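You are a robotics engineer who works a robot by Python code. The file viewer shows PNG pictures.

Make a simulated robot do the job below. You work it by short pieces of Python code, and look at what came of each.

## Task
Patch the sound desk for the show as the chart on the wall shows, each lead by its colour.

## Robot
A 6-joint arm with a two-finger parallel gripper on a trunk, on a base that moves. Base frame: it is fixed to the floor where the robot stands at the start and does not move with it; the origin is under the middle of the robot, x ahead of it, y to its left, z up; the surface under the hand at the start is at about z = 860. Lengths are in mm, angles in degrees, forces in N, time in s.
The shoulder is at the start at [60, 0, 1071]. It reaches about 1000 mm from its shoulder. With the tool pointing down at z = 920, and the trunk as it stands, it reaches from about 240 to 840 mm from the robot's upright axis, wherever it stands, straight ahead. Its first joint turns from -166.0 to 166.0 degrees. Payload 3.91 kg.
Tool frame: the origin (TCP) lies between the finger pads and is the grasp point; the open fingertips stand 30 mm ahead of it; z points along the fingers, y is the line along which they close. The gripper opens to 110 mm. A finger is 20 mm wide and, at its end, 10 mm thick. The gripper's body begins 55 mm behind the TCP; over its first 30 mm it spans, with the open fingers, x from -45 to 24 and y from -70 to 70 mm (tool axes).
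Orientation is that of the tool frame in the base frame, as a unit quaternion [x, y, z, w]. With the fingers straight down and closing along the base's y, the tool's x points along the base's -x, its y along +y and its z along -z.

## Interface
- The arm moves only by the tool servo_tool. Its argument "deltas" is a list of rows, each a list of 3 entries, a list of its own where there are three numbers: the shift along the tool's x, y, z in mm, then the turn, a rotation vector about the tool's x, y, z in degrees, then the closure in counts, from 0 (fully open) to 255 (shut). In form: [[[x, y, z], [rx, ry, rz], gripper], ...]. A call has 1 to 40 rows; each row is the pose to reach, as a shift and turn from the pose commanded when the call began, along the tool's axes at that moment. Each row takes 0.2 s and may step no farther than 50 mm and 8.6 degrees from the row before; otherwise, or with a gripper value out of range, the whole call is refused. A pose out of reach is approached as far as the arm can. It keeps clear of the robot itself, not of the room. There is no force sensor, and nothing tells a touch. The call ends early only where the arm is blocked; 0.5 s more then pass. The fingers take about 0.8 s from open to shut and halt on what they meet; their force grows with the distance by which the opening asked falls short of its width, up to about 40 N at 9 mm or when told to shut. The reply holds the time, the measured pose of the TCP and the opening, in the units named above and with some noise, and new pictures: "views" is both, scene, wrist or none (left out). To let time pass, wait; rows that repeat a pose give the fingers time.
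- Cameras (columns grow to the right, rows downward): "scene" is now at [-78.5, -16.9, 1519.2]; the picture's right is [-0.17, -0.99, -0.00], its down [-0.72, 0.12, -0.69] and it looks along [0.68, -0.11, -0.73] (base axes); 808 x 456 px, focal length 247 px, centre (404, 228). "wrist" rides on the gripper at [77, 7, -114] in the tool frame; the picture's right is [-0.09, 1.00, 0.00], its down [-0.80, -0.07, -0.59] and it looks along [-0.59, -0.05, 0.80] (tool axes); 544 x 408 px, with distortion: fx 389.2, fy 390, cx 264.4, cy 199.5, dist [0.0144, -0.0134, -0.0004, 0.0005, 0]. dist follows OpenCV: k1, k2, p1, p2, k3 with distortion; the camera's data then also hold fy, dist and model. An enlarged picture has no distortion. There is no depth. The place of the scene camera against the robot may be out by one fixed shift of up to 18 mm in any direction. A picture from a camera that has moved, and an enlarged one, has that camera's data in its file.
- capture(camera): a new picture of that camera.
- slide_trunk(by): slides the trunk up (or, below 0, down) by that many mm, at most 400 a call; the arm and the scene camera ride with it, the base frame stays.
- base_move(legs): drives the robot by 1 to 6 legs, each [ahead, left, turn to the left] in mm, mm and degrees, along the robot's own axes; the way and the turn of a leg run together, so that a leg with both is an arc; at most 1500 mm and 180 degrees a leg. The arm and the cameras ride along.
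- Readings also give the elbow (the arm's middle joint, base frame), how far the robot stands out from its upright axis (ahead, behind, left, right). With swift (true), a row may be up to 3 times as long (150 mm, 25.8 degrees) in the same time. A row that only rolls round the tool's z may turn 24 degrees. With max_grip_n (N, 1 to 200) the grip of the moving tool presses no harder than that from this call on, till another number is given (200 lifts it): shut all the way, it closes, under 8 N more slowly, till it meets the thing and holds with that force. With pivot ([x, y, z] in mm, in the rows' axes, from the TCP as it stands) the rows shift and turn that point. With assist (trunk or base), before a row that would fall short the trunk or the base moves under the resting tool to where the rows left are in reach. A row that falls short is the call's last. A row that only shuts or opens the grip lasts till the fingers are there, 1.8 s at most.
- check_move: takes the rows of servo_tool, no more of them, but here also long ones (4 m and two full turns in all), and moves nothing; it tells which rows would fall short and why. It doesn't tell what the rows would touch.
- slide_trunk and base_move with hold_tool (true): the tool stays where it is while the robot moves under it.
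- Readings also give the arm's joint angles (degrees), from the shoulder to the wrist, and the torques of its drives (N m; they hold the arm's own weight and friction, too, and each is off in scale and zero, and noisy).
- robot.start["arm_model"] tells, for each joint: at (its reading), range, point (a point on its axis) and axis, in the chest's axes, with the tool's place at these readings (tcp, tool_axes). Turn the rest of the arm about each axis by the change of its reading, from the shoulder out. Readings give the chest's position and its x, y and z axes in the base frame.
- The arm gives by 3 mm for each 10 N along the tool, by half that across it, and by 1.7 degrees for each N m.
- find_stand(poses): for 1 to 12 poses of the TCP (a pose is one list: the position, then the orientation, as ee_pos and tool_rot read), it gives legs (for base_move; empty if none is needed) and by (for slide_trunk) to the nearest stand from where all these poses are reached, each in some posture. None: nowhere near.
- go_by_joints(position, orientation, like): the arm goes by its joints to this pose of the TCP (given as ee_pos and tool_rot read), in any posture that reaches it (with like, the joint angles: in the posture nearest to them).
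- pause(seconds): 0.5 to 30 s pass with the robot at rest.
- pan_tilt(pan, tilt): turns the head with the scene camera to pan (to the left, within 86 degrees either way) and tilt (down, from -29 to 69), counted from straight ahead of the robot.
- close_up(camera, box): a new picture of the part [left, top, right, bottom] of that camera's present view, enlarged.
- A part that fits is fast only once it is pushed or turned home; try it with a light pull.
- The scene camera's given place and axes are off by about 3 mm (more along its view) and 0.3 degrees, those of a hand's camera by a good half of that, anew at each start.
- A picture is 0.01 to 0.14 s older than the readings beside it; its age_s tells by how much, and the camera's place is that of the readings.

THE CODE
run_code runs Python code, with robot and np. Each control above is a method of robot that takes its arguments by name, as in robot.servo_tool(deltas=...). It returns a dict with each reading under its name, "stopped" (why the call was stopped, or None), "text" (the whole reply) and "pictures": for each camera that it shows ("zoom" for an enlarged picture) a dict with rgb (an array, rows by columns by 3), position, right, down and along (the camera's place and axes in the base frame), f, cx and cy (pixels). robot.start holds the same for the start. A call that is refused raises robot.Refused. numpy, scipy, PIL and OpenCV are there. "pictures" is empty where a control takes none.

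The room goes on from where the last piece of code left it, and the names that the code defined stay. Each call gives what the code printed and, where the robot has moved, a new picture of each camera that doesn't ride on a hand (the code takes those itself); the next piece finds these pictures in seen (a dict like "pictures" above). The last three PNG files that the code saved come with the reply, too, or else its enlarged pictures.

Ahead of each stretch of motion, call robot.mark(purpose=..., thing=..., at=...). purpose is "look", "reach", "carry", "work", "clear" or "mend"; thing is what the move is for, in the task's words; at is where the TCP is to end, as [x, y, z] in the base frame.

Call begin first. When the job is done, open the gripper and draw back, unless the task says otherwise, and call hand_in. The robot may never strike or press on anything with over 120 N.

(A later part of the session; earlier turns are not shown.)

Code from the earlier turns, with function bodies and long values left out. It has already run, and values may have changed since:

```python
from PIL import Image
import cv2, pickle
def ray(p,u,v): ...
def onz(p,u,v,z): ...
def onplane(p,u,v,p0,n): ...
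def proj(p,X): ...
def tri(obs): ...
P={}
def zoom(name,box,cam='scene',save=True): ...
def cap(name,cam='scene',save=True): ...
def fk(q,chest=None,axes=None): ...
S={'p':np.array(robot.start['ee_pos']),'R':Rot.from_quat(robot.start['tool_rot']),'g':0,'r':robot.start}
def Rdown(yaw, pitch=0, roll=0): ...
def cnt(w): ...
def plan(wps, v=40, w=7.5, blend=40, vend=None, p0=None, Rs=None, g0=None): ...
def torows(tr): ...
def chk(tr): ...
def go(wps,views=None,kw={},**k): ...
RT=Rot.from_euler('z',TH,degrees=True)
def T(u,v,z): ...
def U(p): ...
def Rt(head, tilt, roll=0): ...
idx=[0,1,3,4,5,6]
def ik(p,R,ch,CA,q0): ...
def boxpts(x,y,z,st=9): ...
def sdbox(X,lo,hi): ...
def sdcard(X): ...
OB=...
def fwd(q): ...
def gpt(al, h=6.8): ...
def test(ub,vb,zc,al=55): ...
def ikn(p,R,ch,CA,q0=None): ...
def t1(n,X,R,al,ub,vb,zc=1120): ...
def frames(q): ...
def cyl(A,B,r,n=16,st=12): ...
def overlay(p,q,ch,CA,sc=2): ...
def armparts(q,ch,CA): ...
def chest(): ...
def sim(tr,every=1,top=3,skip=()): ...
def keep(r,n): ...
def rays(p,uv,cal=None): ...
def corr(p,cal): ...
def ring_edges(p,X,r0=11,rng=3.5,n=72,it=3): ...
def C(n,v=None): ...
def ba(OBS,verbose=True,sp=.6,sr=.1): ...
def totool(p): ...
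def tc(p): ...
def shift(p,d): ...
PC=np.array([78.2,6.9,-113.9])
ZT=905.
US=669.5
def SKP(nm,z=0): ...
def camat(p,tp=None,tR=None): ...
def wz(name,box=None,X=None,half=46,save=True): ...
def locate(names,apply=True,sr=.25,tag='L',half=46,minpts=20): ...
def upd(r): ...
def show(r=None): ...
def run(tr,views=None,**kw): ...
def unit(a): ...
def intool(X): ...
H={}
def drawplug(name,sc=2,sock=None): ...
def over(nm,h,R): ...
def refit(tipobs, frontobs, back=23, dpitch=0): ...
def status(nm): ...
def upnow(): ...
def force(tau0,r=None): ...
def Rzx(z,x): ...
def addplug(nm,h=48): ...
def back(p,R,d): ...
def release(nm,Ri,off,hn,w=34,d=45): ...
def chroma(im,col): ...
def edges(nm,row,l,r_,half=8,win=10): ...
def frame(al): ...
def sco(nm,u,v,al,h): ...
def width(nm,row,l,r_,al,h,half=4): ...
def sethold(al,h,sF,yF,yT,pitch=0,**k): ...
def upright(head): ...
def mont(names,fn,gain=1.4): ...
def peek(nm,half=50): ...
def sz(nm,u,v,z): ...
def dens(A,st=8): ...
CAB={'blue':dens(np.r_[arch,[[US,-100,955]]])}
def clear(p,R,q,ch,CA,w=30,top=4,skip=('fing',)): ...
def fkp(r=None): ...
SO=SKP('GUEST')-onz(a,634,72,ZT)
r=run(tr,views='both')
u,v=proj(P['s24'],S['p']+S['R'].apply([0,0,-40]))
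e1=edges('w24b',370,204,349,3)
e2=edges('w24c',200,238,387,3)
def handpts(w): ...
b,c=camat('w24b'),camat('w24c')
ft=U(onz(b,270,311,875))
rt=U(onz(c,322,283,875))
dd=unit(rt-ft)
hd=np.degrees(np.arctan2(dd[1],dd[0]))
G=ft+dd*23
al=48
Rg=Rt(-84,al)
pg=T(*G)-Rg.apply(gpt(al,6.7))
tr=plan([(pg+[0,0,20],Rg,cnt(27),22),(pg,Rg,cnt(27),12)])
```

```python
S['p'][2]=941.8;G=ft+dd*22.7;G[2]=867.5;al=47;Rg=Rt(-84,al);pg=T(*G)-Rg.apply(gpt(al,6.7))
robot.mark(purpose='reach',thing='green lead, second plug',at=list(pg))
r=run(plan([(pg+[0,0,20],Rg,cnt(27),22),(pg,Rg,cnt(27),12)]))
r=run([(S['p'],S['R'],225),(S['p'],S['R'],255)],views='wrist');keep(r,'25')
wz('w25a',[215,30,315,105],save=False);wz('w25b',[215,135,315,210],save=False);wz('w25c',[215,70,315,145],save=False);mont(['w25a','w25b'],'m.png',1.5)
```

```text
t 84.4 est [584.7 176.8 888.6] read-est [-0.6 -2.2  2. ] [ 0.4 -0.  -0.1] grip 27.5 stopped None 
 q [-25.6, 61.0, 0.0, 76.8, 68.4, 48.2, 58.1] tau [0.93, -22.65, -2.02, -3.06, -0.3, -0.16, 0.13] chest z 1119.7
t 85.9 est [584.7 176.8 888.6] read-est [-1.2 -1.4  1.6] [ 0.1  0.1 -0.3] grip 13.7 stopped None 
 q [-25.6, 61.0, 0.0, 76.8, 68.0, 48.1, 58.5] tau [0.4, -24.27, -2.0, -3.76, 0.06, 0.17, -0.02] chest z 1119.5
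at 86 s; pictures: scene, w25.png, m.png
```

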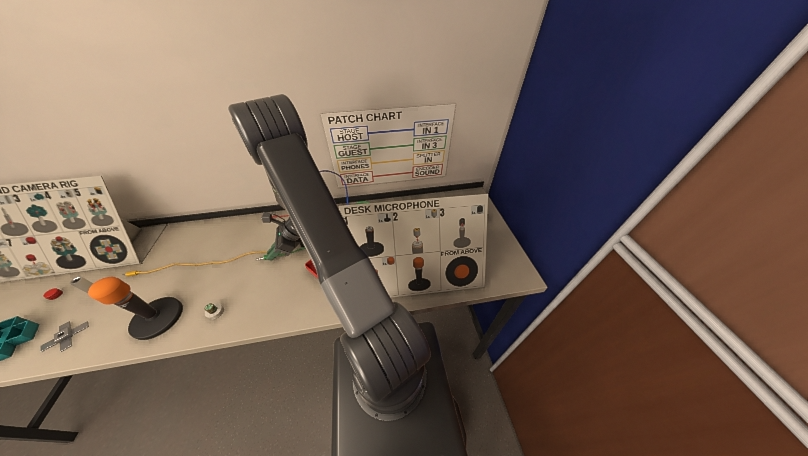

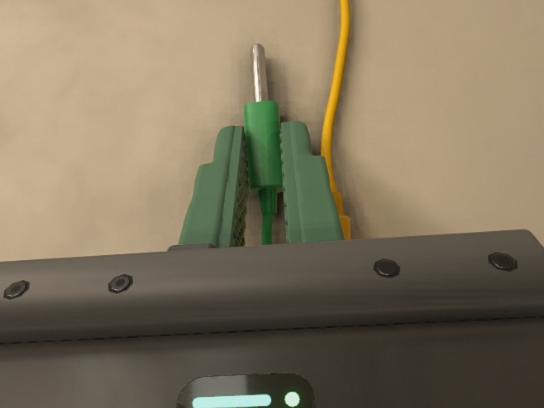

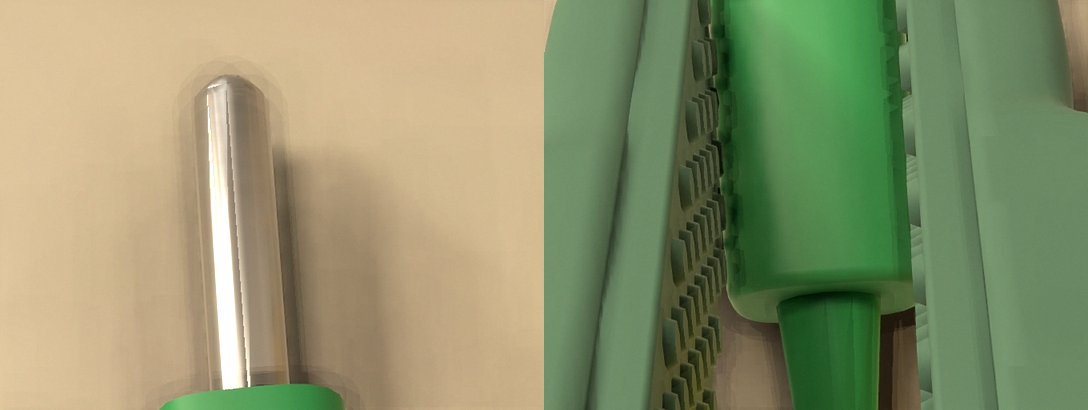

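```python
for h in(7,7.5,8,9):
    a=[sco('w25a',228,75,47,h),sco('w25a',252,386,47,h+7.5),sco('w25b',279,281,47,h+7.5)];print(h,a,round(a[0][0]-a[1][0],2),round(a[1][0]-a[2][0],2),width('w25c',255,162,356,47,h),width('w25a',330,207,287,47,h),width('w25a',150,198,276,47,h))
sethold(47,7.5,22.4,-.3,-.5,pitch=0);drawplug('w25a')
Ri=upright(-25);ph=over('GUEST',11,Ri);print(U(ph))
tr=plan([(T(584,178,935),Rt(-84,42),255,25),(T(580,130,1005),Rt(-72,8),255,35),(T(590,60,1020),Rt(-45,-20),255,35),(T(628,25,1005),Ri,255,30),(ph+[0,0,10],Ri,255,22),(ph,Ri,255,15)],w=8);sim(tr,1,top=3);chk(tr)
```

```text
7 [(53.49, -0.48), (23.14, 0.22), (-12.41, 0.1)] 30.35 35.55 (14.95, -0.32, 19.5) (5.27, 0.12, 31.3) (5.07, 0.09, 46.8)
7.5 [(53.17, -0.46), (22.91, 0.24), (-12.52, 0.12)] 30.26 35.43 (14.9, -0.3, 19.3) (5.24, 0.15, 31.0) (5.05, 0.11, 46.5)
8 [(52.86, -0.44), (22.68, 0.27), (-12.63, 0.14)] 30.18 35.31 (14.86, -0.28, 19.1) (5.23, 0.18, 30.8) (5.03, 0.14, 46.2)
9 [(52.22, -0.39), (22.22, 0.31), (-12.85, 0.19)] 30.0 35.07 (14.76, -0.23, 18.6) (5.19, 0.22, 30.3) (5.0, 0.18, 45.6)
[651.1  18.6 983.5]
0 [585. 177. 895.] e=0 [-26.  60.  77.  67.  48.  60.] [(7, 'fing', 'table'), (8, 'bulge', 'stage'), (15, 'fing', 'yplug')]
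1 [584. 177. 913.] e=0 [-27.  58.  77.  63.  47.  64.] [(23, 'bulge', 'stage'), (25, 'fing', 'table'), (26, 'fing', 'yplug')]
2 [584. 174. 935.] e=0 [-29.  54.  78.  56.  46.  72.] [(36, 'wr7', '~blue'), (38, 'fing', 'yplug'), (43, 'bulge', 'pHOST')]
3 [583. 166. 952.] e=0 [-31.  51.  78.  45.  46.  80.] [(37, 'wr6', '~blue'), (50, 'fing', 'yplug'), (52, 'bulge', 'pHOST')]
4 [582. 155. 968.] e=0 [-33.  49.  79.  34.  47.  89.] [(49, 'bulge', '~blue'), (64, 'fing', 'yplug'), (66, 'bulge', 'pHOST')]
5 [581. 145. 983.] e=0 [-35.  47.  79.  23.  49.  96.] [(56, 'bulge', '~blue'), (73, 'fing', 'stage'), (79, 'fing', 'yplug')]
6 [581. 134. 997.] e=0 [-37.  45.  79.  13.  52. 101.] [(61, 'bulge', '~blue'), (74, 'fing', 'stage'), (93, 'fing', 'pHOST')]
7 [ 581.  121. 1006.] e=0 [-38.  44.  80.   5.  53. 103.] [(61, 'bulge', '~blue'), (76, 'fing', 'stage'), (84, 'fing', 'pHOST')]
8 [ 583.  107. 1010.] e=0 [-39.  44.  82.  -2.  53. 103.] [(60, 'bulge', '~blue'), (76, 'fing', 'pHOST'), (77, 'fing', 'stage')]
9 [ 585.   93. 1013.] e=0 [-40.  43.  84.  -9.  52. 103.] [(59, 'bulge', '~blue'), (69, 'fing', 'pHOST'), (79, 'fing', 'stage')]
10 [ 587.   78. 1016.] e=0 [-40.  42.  87. -16.  51. 103.] [(58, 'bulge', '~blue'), (66, 'fing', 'pHOST'), (81, 'fing', 'stage')]
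11 [ 591.   65. 1018.] e=0 [-41.  42.  91. -25.  48. 104.] [(56, 'fing', '~blue'), (64, 'fing', 'pHOST'), (82, 'fing', 'stage')]
12 [ 597.   54. 1017.] e=0 [-41.  42.  94. -35.  45. 107.] [(48, 'fing', '~blue'), (59, 'fing', 'pHOST'), (81, 'fing', 'stage')]
13 [ 607.   44. 1013.] e=0 [-40.  42.  99. -48.  41. 114.] [(39, 'fing', '~blue'), (52, 'fing', 'pHOST'), (77, 'fing', 'stage')]
14 [ 617.   35. 1009.] e=0 [-38.  43. 103. -64.  37. 123.] [(33, 'fing', '~blue'), (44, 'fing', 'pHOST'), (74, 'fing', 'stage')]
15 [ 629.   27. 1004.] e=0 [-36.  44. 105. -79.  36. 132.] [(28, 'fing', '~blue'), (38, 'fing', 'pHOST'), (68, 'fing', '~green')]
16 [642.  21. 996.] e=0 [-33.  46. 105. -86.  35. 135.] [(23, 'fing', '~blue'), (35, 'fing', 'pHOST'), (62, 'fing', 'stage')]
17 [650.  19. 987.] e=0 [-32.  47. 104. -88.  35. 136.] [(18, 'bulge', '~blue'), (34, 'fing', 'pHOST'), (54, 'fing', 'stage')]
18 [651.  19. 984.] e=0 [-32.  48. 104. -89.  35. 137.] [(16, 'bulge', '~blue'), (33, 'fing', 'pHOST'), (50, 'fing', 'stage')]
every row is in reach
at 86 s; pictures: scene, w25a.png
```

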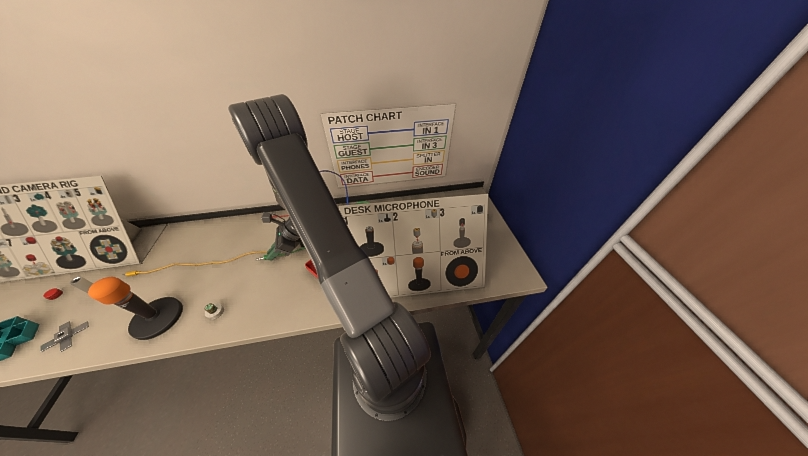

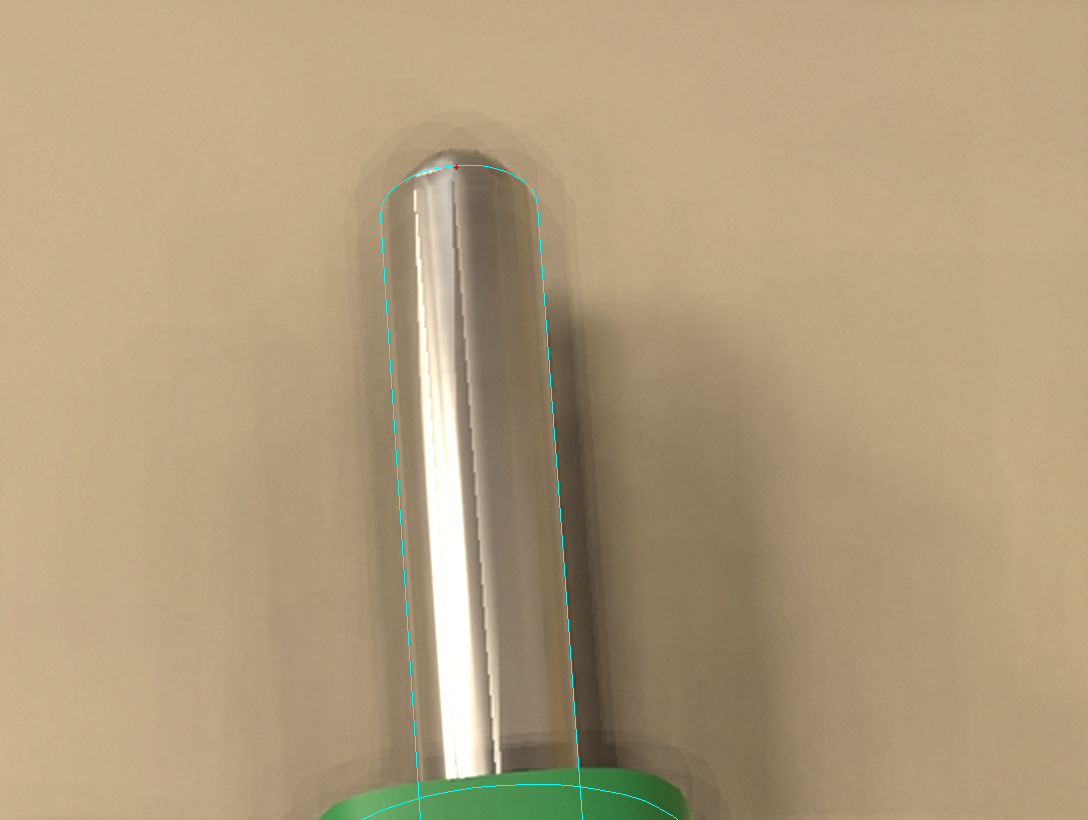

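```python
sethold(47,6.4,23.4,-.35,-.55,pitch=0)
Ri=upright(-25);ph=over('GUEST',11,Ri)
tr=plan([(T(584,178,935),Rt(-84,42),255,25),(T(580,130,1005),Rt(-72,8),255,35),(T(590,60,1020),Rt(-45,-20),255,35),(T(628,25,1005),Ri,255,30),(ph+[0,0,10],Ri,255,22),(ph,Ri,255,15)],w=8)
robot.mark(purpose='carry',thing='green lead to STAGE GUEST',at=list(ph))
r=run(tr,views='both');keep(r,'26');tau0=r['joint torques']
locate(['GUEST'],half=50);status('GUEST')
wz('w26a',[215,5,315,80]);drawplug('w26a',sock='GUEST');wz('w26d',[215,30,315,105],save=False);mont(['w25a','w26d'],'m.png')
```

```text
t 90.1 est [650.2  19.1 984.5] read-est [ 0.7 -2.5 -0.5] [ 0.1  0.3 -0.1] grip 13.7 stopped None 
 q [-32.2, 47.7, 0.0, 104.0, -88.1, 34.5, 136.3] tau [-0.21, -23.19, -2.0, -4.24, -0.23, 0.58, -0.02] chest z 1119.5
  GUEST seen at [1.78, 2.31] r 11.3 n 72
locate d [ 1.64 -3.82 -2.06] rot [ 0.08  0.43 -0.01] sd [0.24 0.23 0.3  0.15 0.15 0.25] rms mm 0.054
tip - socket [ 1.12 -3.73  8.79] lean deg [-0.43  0.08] F [10.64 -0.35 42.75] d [68.2  -0.67 73.13]
at 90 s; pictures: scene, w26.png, w26a.png, m.png
```

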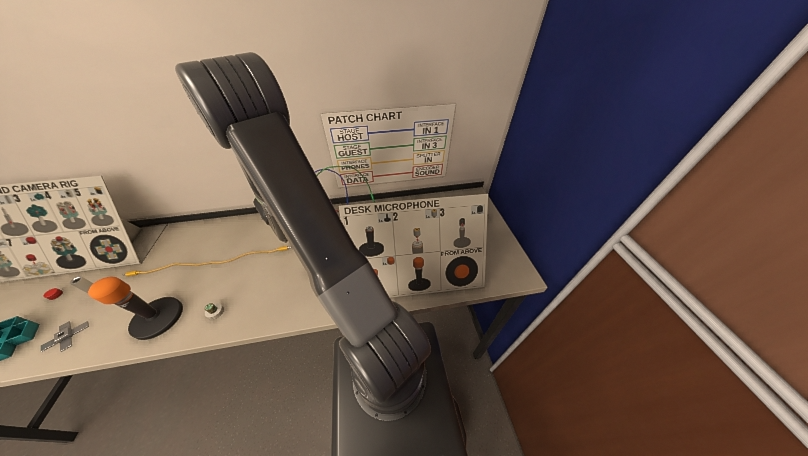

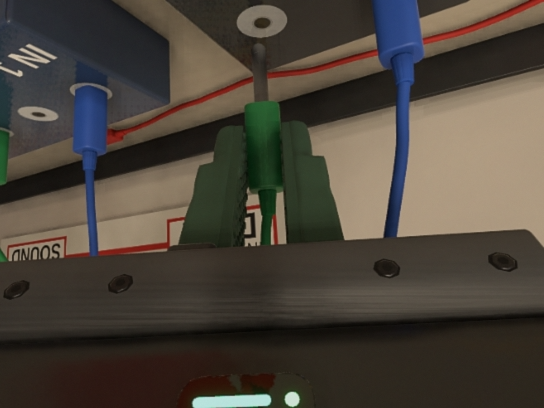

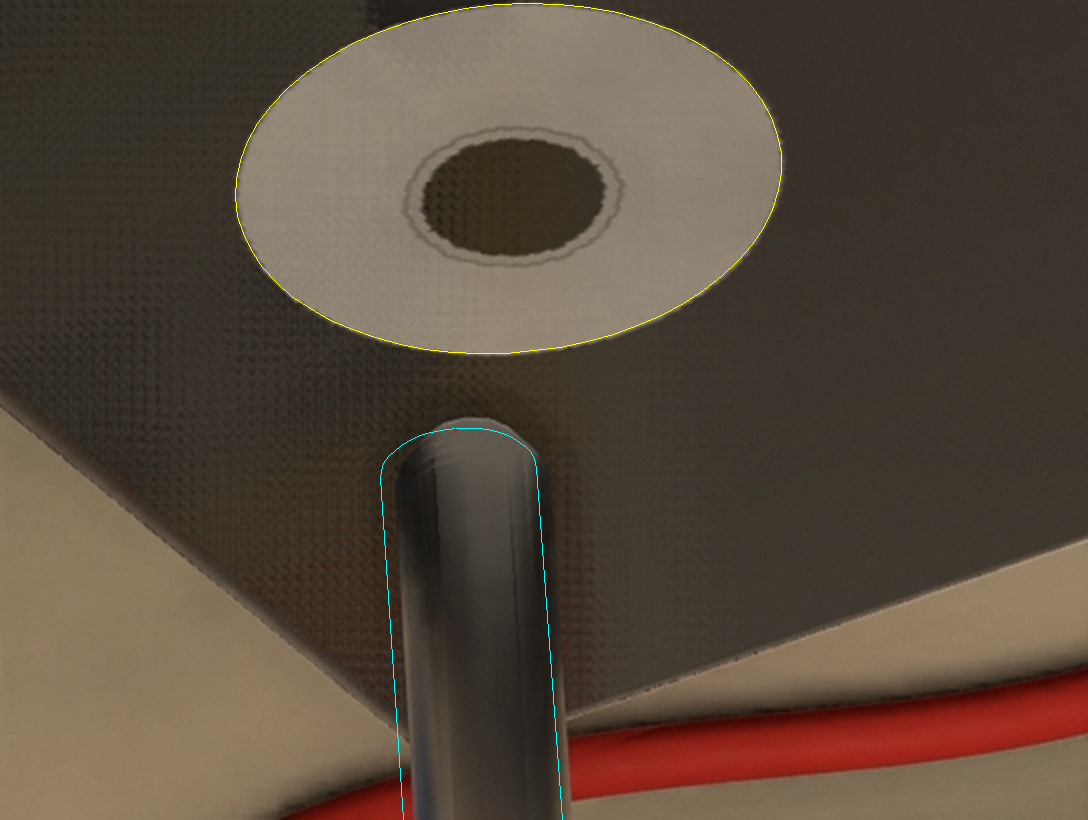

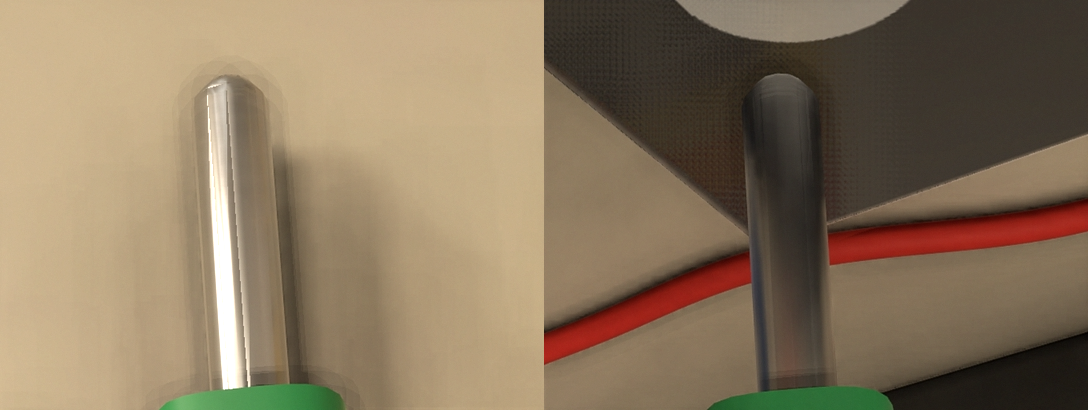

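```python
sethold(47,6.5,23.3,-.1,.1,pitch=.15);status('GUEST');Ri=upnow();off=np.zeros(3)
robot.mark(purpose='work',thing='green plug into STAGE GUEST',at=list(over('GUEST',-H['l'],Ri)))
r=run([(over('GUEST',h,Ri),Ri,255) for h in(5.5,3,.5,-2,-5,-8)]);force(tau0);peek('GUEST')
```

```text
tip - socket [ 1.23 -3.07  8.89] lean deg [-0.25  0.83] F [10.64 -0.1  42.61] d [68.39  0.67 72.95]
t 91.6 est [650.3  19.4 965.4] read-est [-2.   1.4  1.5] [ 0.2 -0.3 -0.2] grip 13.7 stopped None 
 q [-32.7, 49.9, 0.0, 104.1, -91.4, 35.4, 140.4] tau [-0.91, -22.47, -2.04, -3.08, -0.13, 0.27, -0.04] chest z 1119.5
force on hand (u,v,z) [ 2.63 -0.45  0.14] res [ 0.02  0.22  0.07 -0.06  0.01 -0.  ]
  GUEST seen at [-0.96, 0.29] r 10.88 n 66
locate d [-0.73  0.45  1.07] rot [ 0.11 -0.05  0.  ] sd [0.27 0.22 0.27 0.13 0.14 0.25] rms mm 0.033
tip - socket [-0.67  0.58 -6.93] lean deg [0.05 0.11] F [10.64 -0.1  42.61] d [68.39  0.67 72.95]
at 92 s; pictures: scene, LGUEST.png
```

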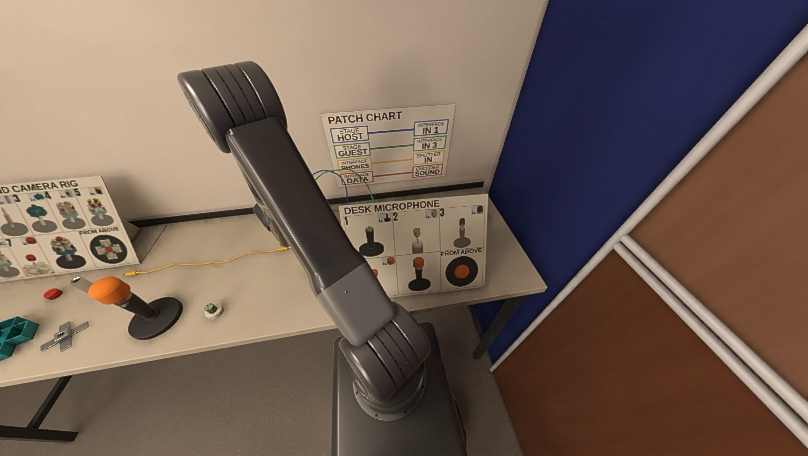

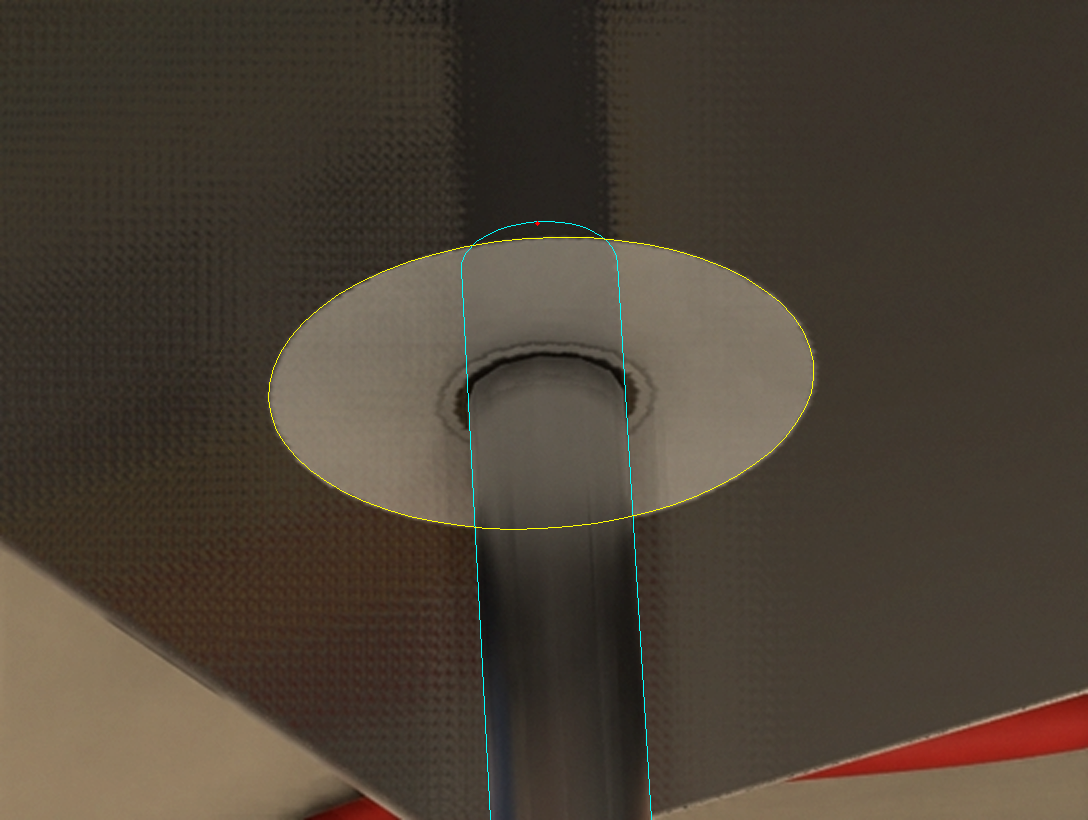

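```python
off=T(.8,-.3,0)
r=run([(over('GUEST',h,Ri)+off,Ri,255) for h in(-13,-19,-24,-29,-32,-35,-37.8,-37.8)]);force(tau0);wz('w27p',[215,60,315,135],save=False)
r=run([(over('GUEST',h,Ri)+off,Ri,255) for h in(-32,-27.8)]);force(tau0);wz('w27q',[215,60,315,135],save=False);mont(['w27p','w27q'],'m.png');cap('w27','wrist')
```

```text
t 93.3 est [651.1  19.1 935.6] read-est [-3.4  2.   8.6] [-0.1 -1.  -0.1] grip 13.7 stopped None 
 q [-32.2, 53.2, 0.0, 103.7, -96.3, 36.1, 145.8] tau [-0.89, -11.81, -1.98, 1.25, 0.82, -2.15, -0.04] chest z 1118.6
force on hand (u,v,z) [ 2.28 -0.11 18.09] res [-0.19  0.8   0.04 -0.06  0.05 -0.01]
t 94.0 est [651.1  19.1 945.6] read-est [-2.2  1.4 -1.6] [ 0.1 -0.2 -0.1] grip 13.7 stopped None 
 q [-32.1, 52.6, 0.0, 103.8, -95.0, 35.3, 144.3] tau [0.54, -25.8, -1.91, -4.6, -0.44, 1.07, 0.03] chest z 1117.5
force on hand (u,v,z) [ 0.25  0.53 -3.33] res [ 0.5  -0.87  0.2  -0.11 -0.05  0.07]
at 94 s; pictures: scene, m.png, w27.png
```

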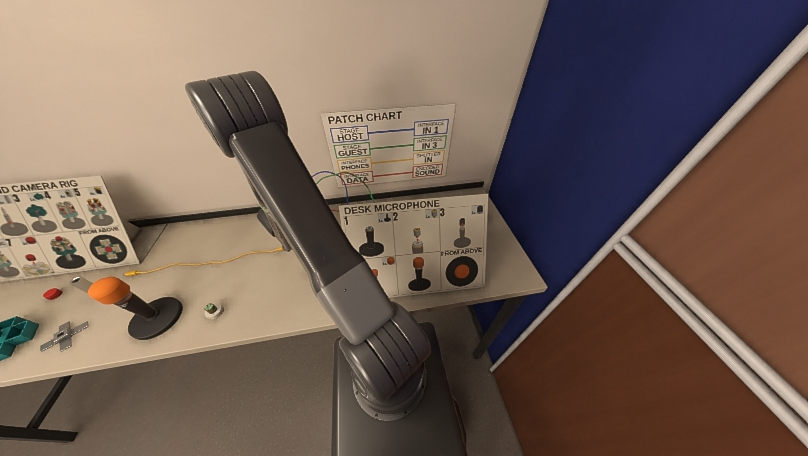

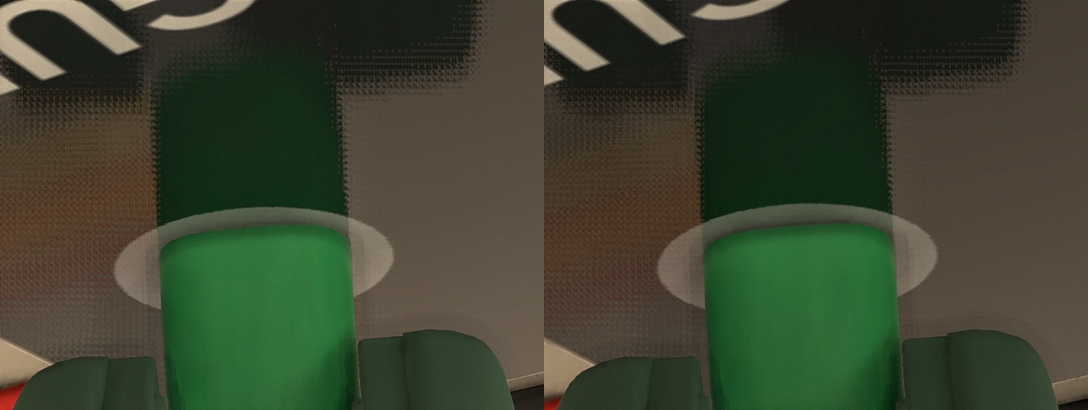

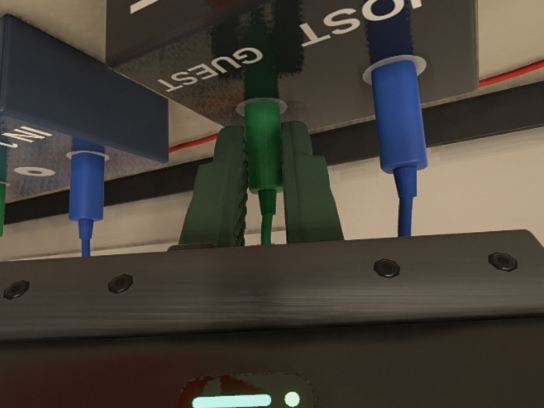

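```python
release('GUEST',Ri,off,-31,w=26);addplug('GUEST')
Xs=np.array([594.6,-656.3,907.8])
for nm,pts_ in(('w3i',[(135,143),(2,288)]),('w4',[(55,150),(2,205)])):
    c=P[nm];dd_=SKP('SOUND')-onz(P['w3e'],259,222,ZT) if nm=='w3i' else SKP('SOUND')-onz(c,92,63,ZT)
    print(nm,U(dd_),[U(onplane(shift(c,dd_),u,v,T(846,0,0),T(1,0,0))) for u,v in pts_])
c=shift(P['s18a'],0);s=P['s24']
print('scene corner',[U(onplane(shift(s,SO),u,v,T(846,0,0),T(1,0,0))) for u,v in[(547,3),(520,90),(492,180)]])
zoom('s28',[440,0,640,400])
```

```text
t 96.4 est [623.3  32.3 985.2] read-est [-3.8  2.2  2.1] [ 0.2 -0.2 -0.1] grip 25.5 stopped None 
 q [-36.7, 46.5, 0.0, 106.5, -86.2, 37.3, 138.4] tau [0.37, -22.04, -2.04, -4.4, -0.24, 0.64, -0.02] chest z 1117.7
w3i [-1.   1.1 -0. ] [array([ 846. , -750.2,  796.4]), array([ 846. , -754.4,  906.4])]
w4 [-1.2  0.4 -0. ] [array([ 846. , -760.1,  773.8]), array([ 846. , -768.4,  933.1])]
scene corner [array([ 846. , -742.5, 1493.8]), array([ 846. , -743.6, 1268.2]), array([ 846. , -745.1,  887.2])]
at 96 s; pictures: scene, wrelGUEST.png, s28.png
```

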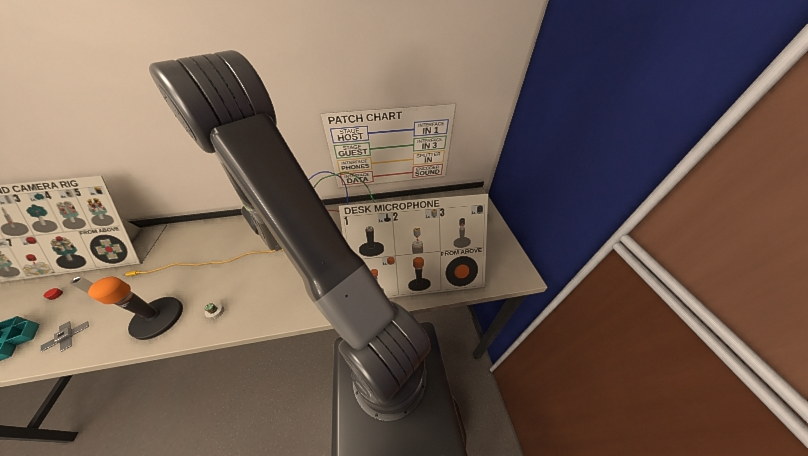

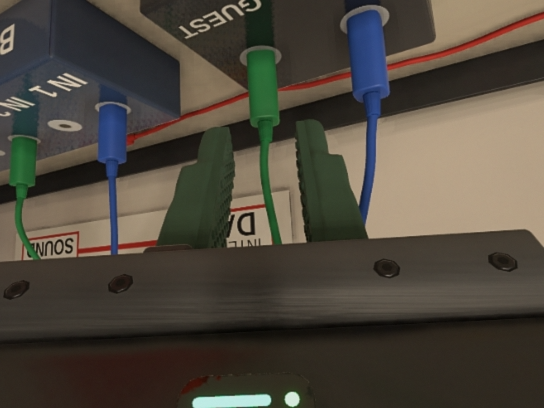

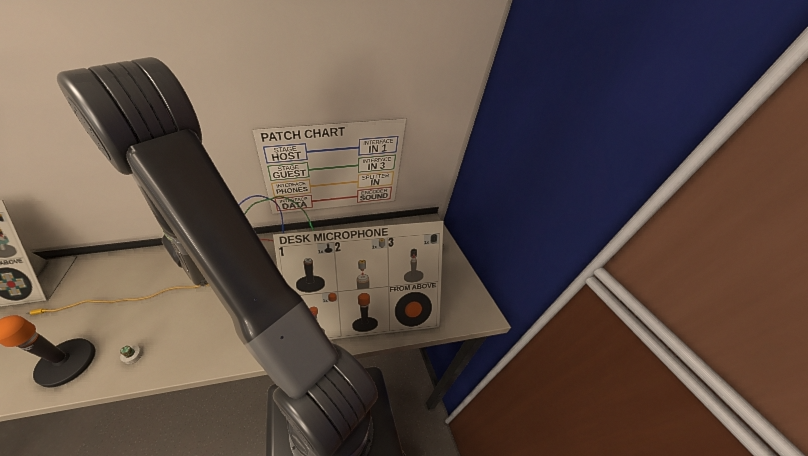

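```python
OB['rwall']=((0,-850,0),(900,-745,2000));OB['wall']=((846,-900,0),(900,1500,2000))
def mkarch(v0,v1,h0=953,top=1122):
    t=np.linspace(0,np.pi,25);m=(v0+v1)/2;a=(v0-v1)/2;zc=top-abs(a)*.85
    return dens(np.r_[[[US,v0,h0]],np.c_[US+0*t,m+a*np.cos(t),zc+(top-zc)*np.sin(t)],[[US,v1,h0]]])
CAB['green']=mkarch(10,-200)
def poses(p,R,ub,vb,w=26,top=4,flip=False,skip=('fing',)):
    ch=T(ub,vb,1118.5);CA=RT.as_matrix();d=CA.T@(p-ch);az=-np.degrees(np.arctan2(d[1],d[0]-60));res=[]
    for q5,q6 in([(0,60),(70,50),(-70,50)] if not flip else [(120,-60),(-120,-60),(0,-40)]):
        for q7 in(-110,0,110):
            q,e=ik(p,R,ch,CA,[az,55,0,75,q5,q6,q7])
            if e<1 and (q[5]>0)!=flip: return q[idx].round(),clear(p,R,q,ch,CA,w=w,top=top,skip=skip)
    return None
CAB['red']=mkarch(-350,-580,942,1105);addplug('DATA',36);addplug('SOUND',36)
sethold(52,6.5,17,0,0,l=14,L=29,D=14,e=3.5)
for nm in('PHONES','IN'):
  for hd in(-150,-120,-60,-45,-30,30,45,60,120,150):
    R_=upright(hd);p_=over(nm,-14,R_);print(nm,hd,poses(p_,R_,64,-167),'| base -330:',poses(p_,R_,64,-330))
del CAB['red'],OB['pDATA'],OB['pSOUND']
```

```text
PHONES -150 (array([ -0.,  69.,  53., -18.,  92., 155.]), [(3, 'cam', 'wall'), (9, 'fore', '~green'), (32, 'body', 'pIN3'), (48, 'bulge', '~red')]) | base -330: (array([-14.,  70.,  51., -10.,  97., 166.]), [(3, 'cam', 'wall'), (15, 'fore', '~green'), (32, 'body', 'pIN3'), (48, 'bulge', '~red')])
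PHONES -120 (array([ -4.,  63.,  69., -32.,  74., 141.]), [(0, 'body', '~green'), (1, 'fore', '~blue'), (15, 'body', 'pIN3'), (57, 'wr6', 'wall')]) | base -330: (array([-19.,  65.,  64., -24.,  83., 149.]), [(0, 'body', '~green'), (1, 'fore', '~blue'), (15, 'body', 'pIN3'), (55, 'fore', 'card')])
PHONES -60 (array([  0.,  52., 103., -85.,  32., 137.]), [(-16, 'fore', 'card'), (0, 'body', '~green'), (15, 'body', 'pIN3'), (50, 'cam', 'intf')]) | base -330: (array([-21.,  54.,  98., -64.,  43., 136.]), [(-16, 'fore', 'card'), (0, 'body', '~green'), (15, 'body', 'pIN3'), (50, 'cam', 'intf')])
PHONES -45 (array([   7.,   50.,  108., -113.,   24.,  146.]), [(-28, 'fend', 'card'), (14, 'body', '~green'), (16, 'body', 'pIN3'), (57, 'bulge', '~red')]) | base -330: (array([-17.,  51., 105., -85.,  33., 140.]), [(-30, 'fend', 'card'), (14, 'body', '~green'), (16, 'body', 'pIN3'), (57, 'bulge', '~red')])
PHONES -30 (array([  16.,   49.,  108., -148.,   16.,  160.]), [(-30, 'cam', 'card'), (30, 'body', '~green'), (32, 'body', 'pIN3'), (48, 'bulge', '~red')]) | base -330: (array([ -10.,   50.,  110., -112.,   25.,  148.]), [(-30, 'cam', 'card'), (30, 'body', '~green'), (32, 'body', 'pIN3'), (48, 'bulge', '~red')])
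PHONES 30 (array([  22.,   50.,   87.,   61.,   34., -102.]), [(-37, 'cam', 'card'), (8, 'body', '~red'), (44, 'body', 'pDATA'), (63, 'body', 'intf')]) | base -330: (array([  3.,  47.,  94.,  73.,  21., -99.]), [(-37, 'cam', 'card'), (8, 'body', '~red'), (44, 'body', 'pDATA'), (63, 'body', 'intf')])
PHONES 45 (array([  24.,   52.,   81.,   54.,   45., -107.]), [(-13, 'cam', 'card'), (-1, 'body', '~red'), (37, 'body', 'pDATA'), (63, 'body', 'intf')]) | base -330: (array([   6.,   48.,   90.,   64.,   32., -104.]), [(-13, 'cam', 'card'), (-1, 'body', '~red'), (37, 'body', 'pDATA'), (63, 'body', 'intf')])
PHONES 60 (array([  24.,   55.,   75.,   47.,   57., -113.]), [(-1, 'body', '~red'), (20, 'cam', 'card'), (33, 'body', 'pDATA'), (52, 'cam', 'spl')]) | base -330: (array([   7.,   51.,   84.,   56.,   43., -109.]), [(-1, 'body', '~red'), (20, 'cam', 'card'), (33, 'body', 'pDATA'), (52, 'cam', 'spl')])
PHONES 120 (array([  18.,   68.,   48.,   25.,   94., -143.]), [(-1, 'body', '~red'), (33, 'body', 'pDATA'), (33, 'fend', 'wall'), (54, 'cam', 'spl')]) | base -330: (array([   4.,   63.,   58.,   31.,   83., -134.]), [(-1, 'body', '~red'), (33, 'body', 'pDATA'), (43, 'fend', 'wall'), (54, 'cam', 'spl')])
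PHONES 150 (array([  12.,   72.,   41.,   11.,  103., -163.]), [(-7, 'fend', 'wall'), (8, 'body', '~red'), (44, 'body', 'pDATA'), (63, 'body', 'intf')]) | base -330: (array([  -2.,   68.,   48.,   19.,   97., -152.]), [(7, 'fend', 'wall'), (8, 'body', '~red'), (44, 'body', 'pDATA'), (63, 'body', 'intf')])
IN -150 (array([ 15.,  74.,  43., -26.,  92., 141.]), [(3, 'cam', 'wall'), (47, 'body', '~red'), (49, 'fore', 'card'), (54, 'body', 'pDATA')]) | base -330: (array([  1.,  69.,  53., -19.,  91., 154.]), [(3, 'cam', 'wall'), (42, 'fore', '~red'), (54, 'body', 'pDATA'), (63, 'body', 'spl')])
IN -120 (array([ 12.,  66.,  63., -39.,  69., 128.]), [(12, 'body', '~red'), (42, 'body', 'pDATA'), (60, 'cam', 'intf'), (60, 'fore', 'card')]) | base -330: (array([ -3.,  63.,  69., -33.,  73., 140.]), [(12, 'body', '~red'), (42, 'body', 'pDATA'), (57, 'wr6', 'wall'), (60, 'cam', 'intf')])
IN -60 (array([ 23.,  55.,  96., -97.,  22., 129.]), [(-16, 'fore', 'card'), (12, 'body', '~red'), (42, 'body', 'pDATA'), (50, 'cam', 'intf')]) | base -330: (array([  3.,  52., 103., -87.,  31., 137.]), [(-16, 'fore', 'card'), (12, 'body', '~red'), (42, 'body', 'pDATA'), (50, 'cam', 'intf')])
IN -45 (array([  31.,   53.,   98., -132.,   12.,  144.]), [(-30, 'fend', 'card'), (34, 'body', '~red'), (42, 'body', 'pDATA'), (63, 'body', 'spl')]) | base -330: (array([  10.,   50.,  107., -115.,   23.,  146.]), [(-28, 'fend', 'card'), (34, 'body', '~red'), (42, 'body', 'pDATA'), (63, 'body', 'spl')])
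IN -30 None | base -330: (array([  18.,   49.,  107., -151.,   15.,  162.]), [(-30, 'cam', 'card'), (47, 'body', '~red'), (54, 'body', 'pDATA'), (63, 'body', 'spl')])
IN 30 (array([  38.,   57.,   68.,   49.,   50., -100.]), [(7, 'wr6', 'card'), (28, 'body', '~red'), (39, 'body', 'pSOUND'), (63, 'body', 'enc')]) | base -330: (array([  24.,   50.,   85.,   60.,   35., -102.]), [(7, 'wr6', 'card'), (28, 'body', '~red'), (39, 'body', 'pSOUND'), (63, 'body', 'enc')])
IN 45 (array([  39.,   61.,   61.,   44.,   62., -107.]), [(10, 'body', '~red'), (27, 'body', 'card'), (27, 'body', 'pSOUND'), (63, 'body', 'enc')]) | base -330: (array([  25.,   53.,   80.,   53.,   47., -108.]), [(10, 'body', '~red'), (27, 'body', 'card'), (27, 'body', 'pSOUND'), (63, 'body', 'enc')])
IN 60 (array([  39.,   65.,   53.,   39.,   74., -114.]), [(0, 'body', '~red'), (27, 'body', 'pSOUND'), (43, 'body', 'card'), (52, 'cam', 'enc')]) | base -330: (array([  26.,   56.,   73.,   46.,   58., -114.]), [(0, 'body', '~red'), (27, 'body', 'pSOUND'), (43, 'body', 'card'), (52, 'cam', 'enc')])
IN 120 (array([  31.,   81.,   20.,   19.,  113., -149.]), [(0, 'body', '~red'), (10, 'fore', 'card'), (26, 'fend', 'wall'), (27, 'body', 'pSOUND')]) | base -330: (array([  19.,   69.,   47.,   24.,   95., -143.]), [(0, 'body', '~red'), (27, 'body', 'pSOUND'), (32, 'fend', 'wall'), (55, 'cam', 'enc')])
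IN 150 None | base -330: (array([  13.,   73.,   39.,   11.,  104., -164.]), [(-8, 'fend', 'wall'), (26, 'fore', '~red'), (39, 'body', 'pSOUND'), (63, 'body', 'enc')])
at 96 s; pictures: none, as the robot has not moved
```

```python
for al in(40,46,52,60):
  for vb in(-167,-400):
    R_=Rt(100,al);p_=T(793,-234,864.5)-R_.apply(gpt(al,4));print('redR',al,vb,poses(p_,R_,64,vb,top=5),'\n      flip',poses(p_,R_,64,vb,top=5,flip=True))
for al in(46,52,58):
  for v_,u_,hd in((248,793,-100),(100,770,-92),(-130,765,-90)):
    R_=Rt(hd,al);p_=T(u_,v_,864.5)-R_.apply(gpt(al,4));print('redL',al,v_,poses(p_,R_,64,-167,top=5))
for al in(42,52,60):
    sethold(al,4,17,0,0,l=9,L=27,D=14,e=3.5)
    for nm,hd,vb in(('DATA',90,-167),('DATA',-90,-167),('SOUND',-90,-167),('SOUND',90,-380)):
        R_=upright(hd);p_=over(nm,-9,R_);print(al,nm,hd,poses(p_,R_,64,vb))
```

```text
redR 40 -167 (array([-10.,  72.,  63., -50.,  57., -57.]), [(1, 'fore', '~blue'), (4, 'body', 'wall'), (4, 'fore', '~green'), (21, 'body', 'intf'), (27, 'body', 'lip')]) 
      flip (array([ -3.,  70.,  51., 134., -62., 106.]), [(3, 'fore', '~green'), (4, 'body', 'wall'), (21, 'body', 'intf'), (27, 'body', 'lip'), (32, 'fore', '~blue')])
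redR 40 -400 (array([-30.,  79.,  43., -38.,  77., -55.]), [(0, 'fore', 'card'), (2, 'fore', '~blue'), (4, 'body', 'wall'), (19, 'fore', '~green'), (21, 'body', 'intf')]) 
      flip (array([-21.,  77.,  34., 140., -81., 112.]), [(4, 'body', 'wall'), (5, 'fore', '~green'), (21, 'body', 'intf'), (27, 'body', 'lip'), (32, 'fore', 'card')])
redR 46 -167 (array([-11.,  73.,  64., -56.,  60., -52.]), [(5, 'body', 'wall'), (10, 'fore', '~green'), (11, 'fore', '~blue'), (18, 'body', 'intf'), (19, 'body', 'lip')]) 
      flip (array([ -5.,  71.,  50., 128., -65., 110.]), [(5, 'body', 'wall'), (5, 'fore', '~green'), (12, 'fore', '~blue'), (18, 'body', 'intf'), (19, 'body', 'lip')])
redR 46 -400 (array([-31.,  82.,  41., -43.,  81., -53.]), [(-7, 'fore', 'card'), (2, 'fore', '~blue'), (5, 'body', 'wall'), (18, 'body', 'intf'), (19, 'body', 'lip')]) 
      flip (array([-23.,  79.,  31., 135., -85., 114.]), [(4, 'fore', '~green'), (5, 'body', 'wall'), (18, 'body', 'intf'), (19, 'body', 'lip'), (19, 'fore', 'card')])
redR 52 -167 (array([-12.,  75.,  63., -61.,  64., -48.]), [(7, 'body', 'wall'), (12, 'body', 'lip'), (15, 'body', 'intf'), (19, 'fore', '~blue'), (19, 'fore', '~green')]) 
      flip (array([ -6.,  73.,  49., 122., -68., 114.]), [(2, 'fore', '~blue'), (4, 'fore', '~green'), (7, 'body', 'wall'), (12, 'body', 'lip'), (15, 'body', 'intf')])
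redR 52 -400 (array([-32.,  84.,  39., -47.,  84., -51.]), [(-13, 'fore', 'card'), (2, 'fore', '~blue'), (7, 'body', 'wall'), (12, 'body', 'lip'), (15, 'body', 'intf')]) 
      flip (array([-25.,  82.,  28., 130., -89., 115.]), [(3, 'fore', '~green'), (4, 'fore', 'card'), (7, 'body', 'wall'), (7, 'fore', '~blue'), (12, 'body', 'lip')])
redR 60 -167 (array([-13.,  78.,  63., -67.,  69., -43.]), [(1, 'body', 'lip'), (2, 'fend', 'pGUEST'), (3, 'fend', 'stage'), (8, 'body', 'wall'), (9, 'fore', '~green')]) 
      flip (array([ -9.,  76.,  47., 115., -73., 119.]), [(1, 'body', 'lip'), (2, 'fore', '~blue'), (5, 'fore', '~green'), (8, 'body', 'wall'), (11, 'body', 'intf')])
redR 60 -400 (array([-32.,  88.,  36., -53.,  90., -50.]), [(-21, 'fore', 'card'), (1, 'body', 'lip'), (3, 'fend', 'pGUEST'), (5, 'fore', '~blue'), (7, 'fend', 'stage')]) 
      flip (array([-27.,  85.,  24., 124., -94., 115.]), [(-6, 'fore', 'card'), (1, 'body', 'lip'), (3, 'fore', '~green'), (4, 'fore', '~blue'), (8, 'body', 'wall')])
redL 46 248 (array([-25.,  76.,  39.,  52.,  48.,  95.]), [(5, 'body', 'wall'), (19, 'body', 'lip'), (39, 'bulge', 'table'), (40, 'fore', '~blue'), (55, 'bulge', 'stage')])
redL 46 100 (array([-13.,  71.,  49.,  54.,  59.,  75.]), [(1, 'fore', '~green'), (4, 'fore', '~blue'), (5, 'body', 'stage'), (22, 'body', 'wall'), (23, 'body', 'lip')])
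redL 46 -130 (array([ 7., 72., 49., 48., 74., 62.]), [(5, 'body', 'intf'), (10, 'fend', 'wall'), (24, 'body', 'lip'), (32, 'body', 'pIN3'), (39, 'body', '~green')])
redL 52 248 (array([-23.,  76.,  40.,  61.,  49.,  86.]), [(7, 'body', 'wall'), (12, 'body', 'lip'), (19, 'fore', '~blue'), (30, 'bulge', 'table'), (45, 'bulge', 'stage')])
redL 52 100 (array([-11.,  73.,  49.,  61.,  62.,  70.]), [(3, 'body', 'stage'), (5, 'fore', '~blue'), (5, 'fore', '~green'), (17, 'body', 'lip'), (18, 'fend', 'wall')])
redL 52 -130 (array([ 9., 74., 47., 53., 78., 60.]), [(0, 'body', 'intf'), (7, 'fend', 'wall'), (18, 'body', 'lip'), (30, 'bulge', 'table'), (32, 'body', 'pIN3')])
redL 58 248 (array([-21.,  77.,  41.,  70.,  50.,  78.]), [(2, 'fore', '~blue'), (4, 'body', 'lip'), (8, 'body', 'wall'), (20, 'bulge', 'table'), (24, 'fore', '~green')])
redL 58 100 (array([-9., 75., 48., 67., 65., 65.]), [(2, 'body', 'stage'), (3, 'fore', '~blue'), (3, 'fore', '~green'), (12, 'body', 'lip'), (14, 'fend', 'wall')])
redL 58 -130 (array([11., 76., 45., 57., 82., 58.]), [(0, 'body', 'intf'), (5, 'fend', 'wall'), (14, 'body', 'lip'), (20, 'bulge', 'table'), (32, 'body', 'pIN3')])
42 DATA 90 (array([  29.,   68.,   50.,   40.,   90., -130.]), [(24, 'cam', 'spl'), (27, 'cam', 'enc'), (52, 'fore', 'card'), (66, 'cam', 'table')])
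42 DATA -90 (array([ -2.,  60.,  88., -63.,  56., 141.]), [(-5, 'cam', 'pIN3'), (0, 'cam', '~green'), (20, 'fore', 'card'), (21, 'cam', 'intf')])
42 SOUND -90 (array([ 22.,  64.,  78., -75.,  46., 128.]), [(15, 'fore', 'card'), (21, 'cam', 'spl'), (37, 'cam', 'intf'), (61, 'body', 'enc')])
42 SOUND 90 (array([  30.,   69.,   48.,   40.,   92., -130.]), [(-52, 'wr6', 'rwall'), (61, 'body', 'enc'), (81, 'cam', 'table'), (90, 'fore', 'card')])
52 DATA 90 (array([  26.,   64.,   55.,   34.,   82., -128.]), [(51, 'cam', 'spl'), (55, 'cam', 'enc'), (71, 'fore', 'card'), (78, 'body', 'intf')])
52 DATA -90 (array([ -0.,  57.,  87., -53.,  50., 131.]), [(0, 'cam', '~green'), (7, 'cam', 'pIN3'), (34, 'fore', 'card'), (38, 'fend', '~blue')])
52 SOUND -90 (array([ 23.,  62.,  75., -58.,  42., 111.]), [(33, 'fore', 'card'), (50, 'cam', 'spl'), (62, 'cam', 'intf'), (70, 'body', 'enc')])
52 SOUND 90 (array([  28.,   65.,   53.,   33.,   83., -128.]), [(-33, 'wr6', 'rwall'), (70, 'body', 'enc'), (94, 'fend', 'wall'), (95, 'fore', 'card')])
60 DATA 90 (array([  24.,   61.,   59.,   28.,   75., -125.]), [(74, 'body', 'spl'), (76, 'body', 'card'), (78, 'cam', 'enc'), (83, 'body', 'intf')])
60 DATA -90 (array([  2.,  55.,  86., -43.,  47., 121.]), [(0, 'cam', '~green'), (26, 'cam', 'pIN3'), (41, 'fend', '~blue'), (48, 'fore', 'card')])
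60 SOUND -90 (array([ 24.,  62.,  71., -42.,  43.,  97.]), [(50, 'fore', 'card'), (74, 'body', 'spl'), (77, 'body', 'enc'), (85, 'cam', 'intf')])
60 SOUND 90 (array([  25.,   62.,   57.,   28.,   77., -126.]), [(-13, 'cam', 'rwall'), (77, 'body', 'enc'), (96, 'fend', 'wall'), (97, 'fore', 'card')])
at 96 s; pictures: none, as the robot has not moved
```

```python
Image.fromarray(np.concatenate([np.clip(cv2.resize(P[n]['rgb'][a:b,c:d],None,fx=4,fy=4,interpolation=cv2.INTER_CUBIC)*1.6,0,255).astype(np.uint8) for n,(a,b,c,d) in(('w13',(60,260,0,160)),('wrelGUEST',(100,300,160,320)))],1)).save('m.png')
```

```text
at 96 s; pictures: m.png
```

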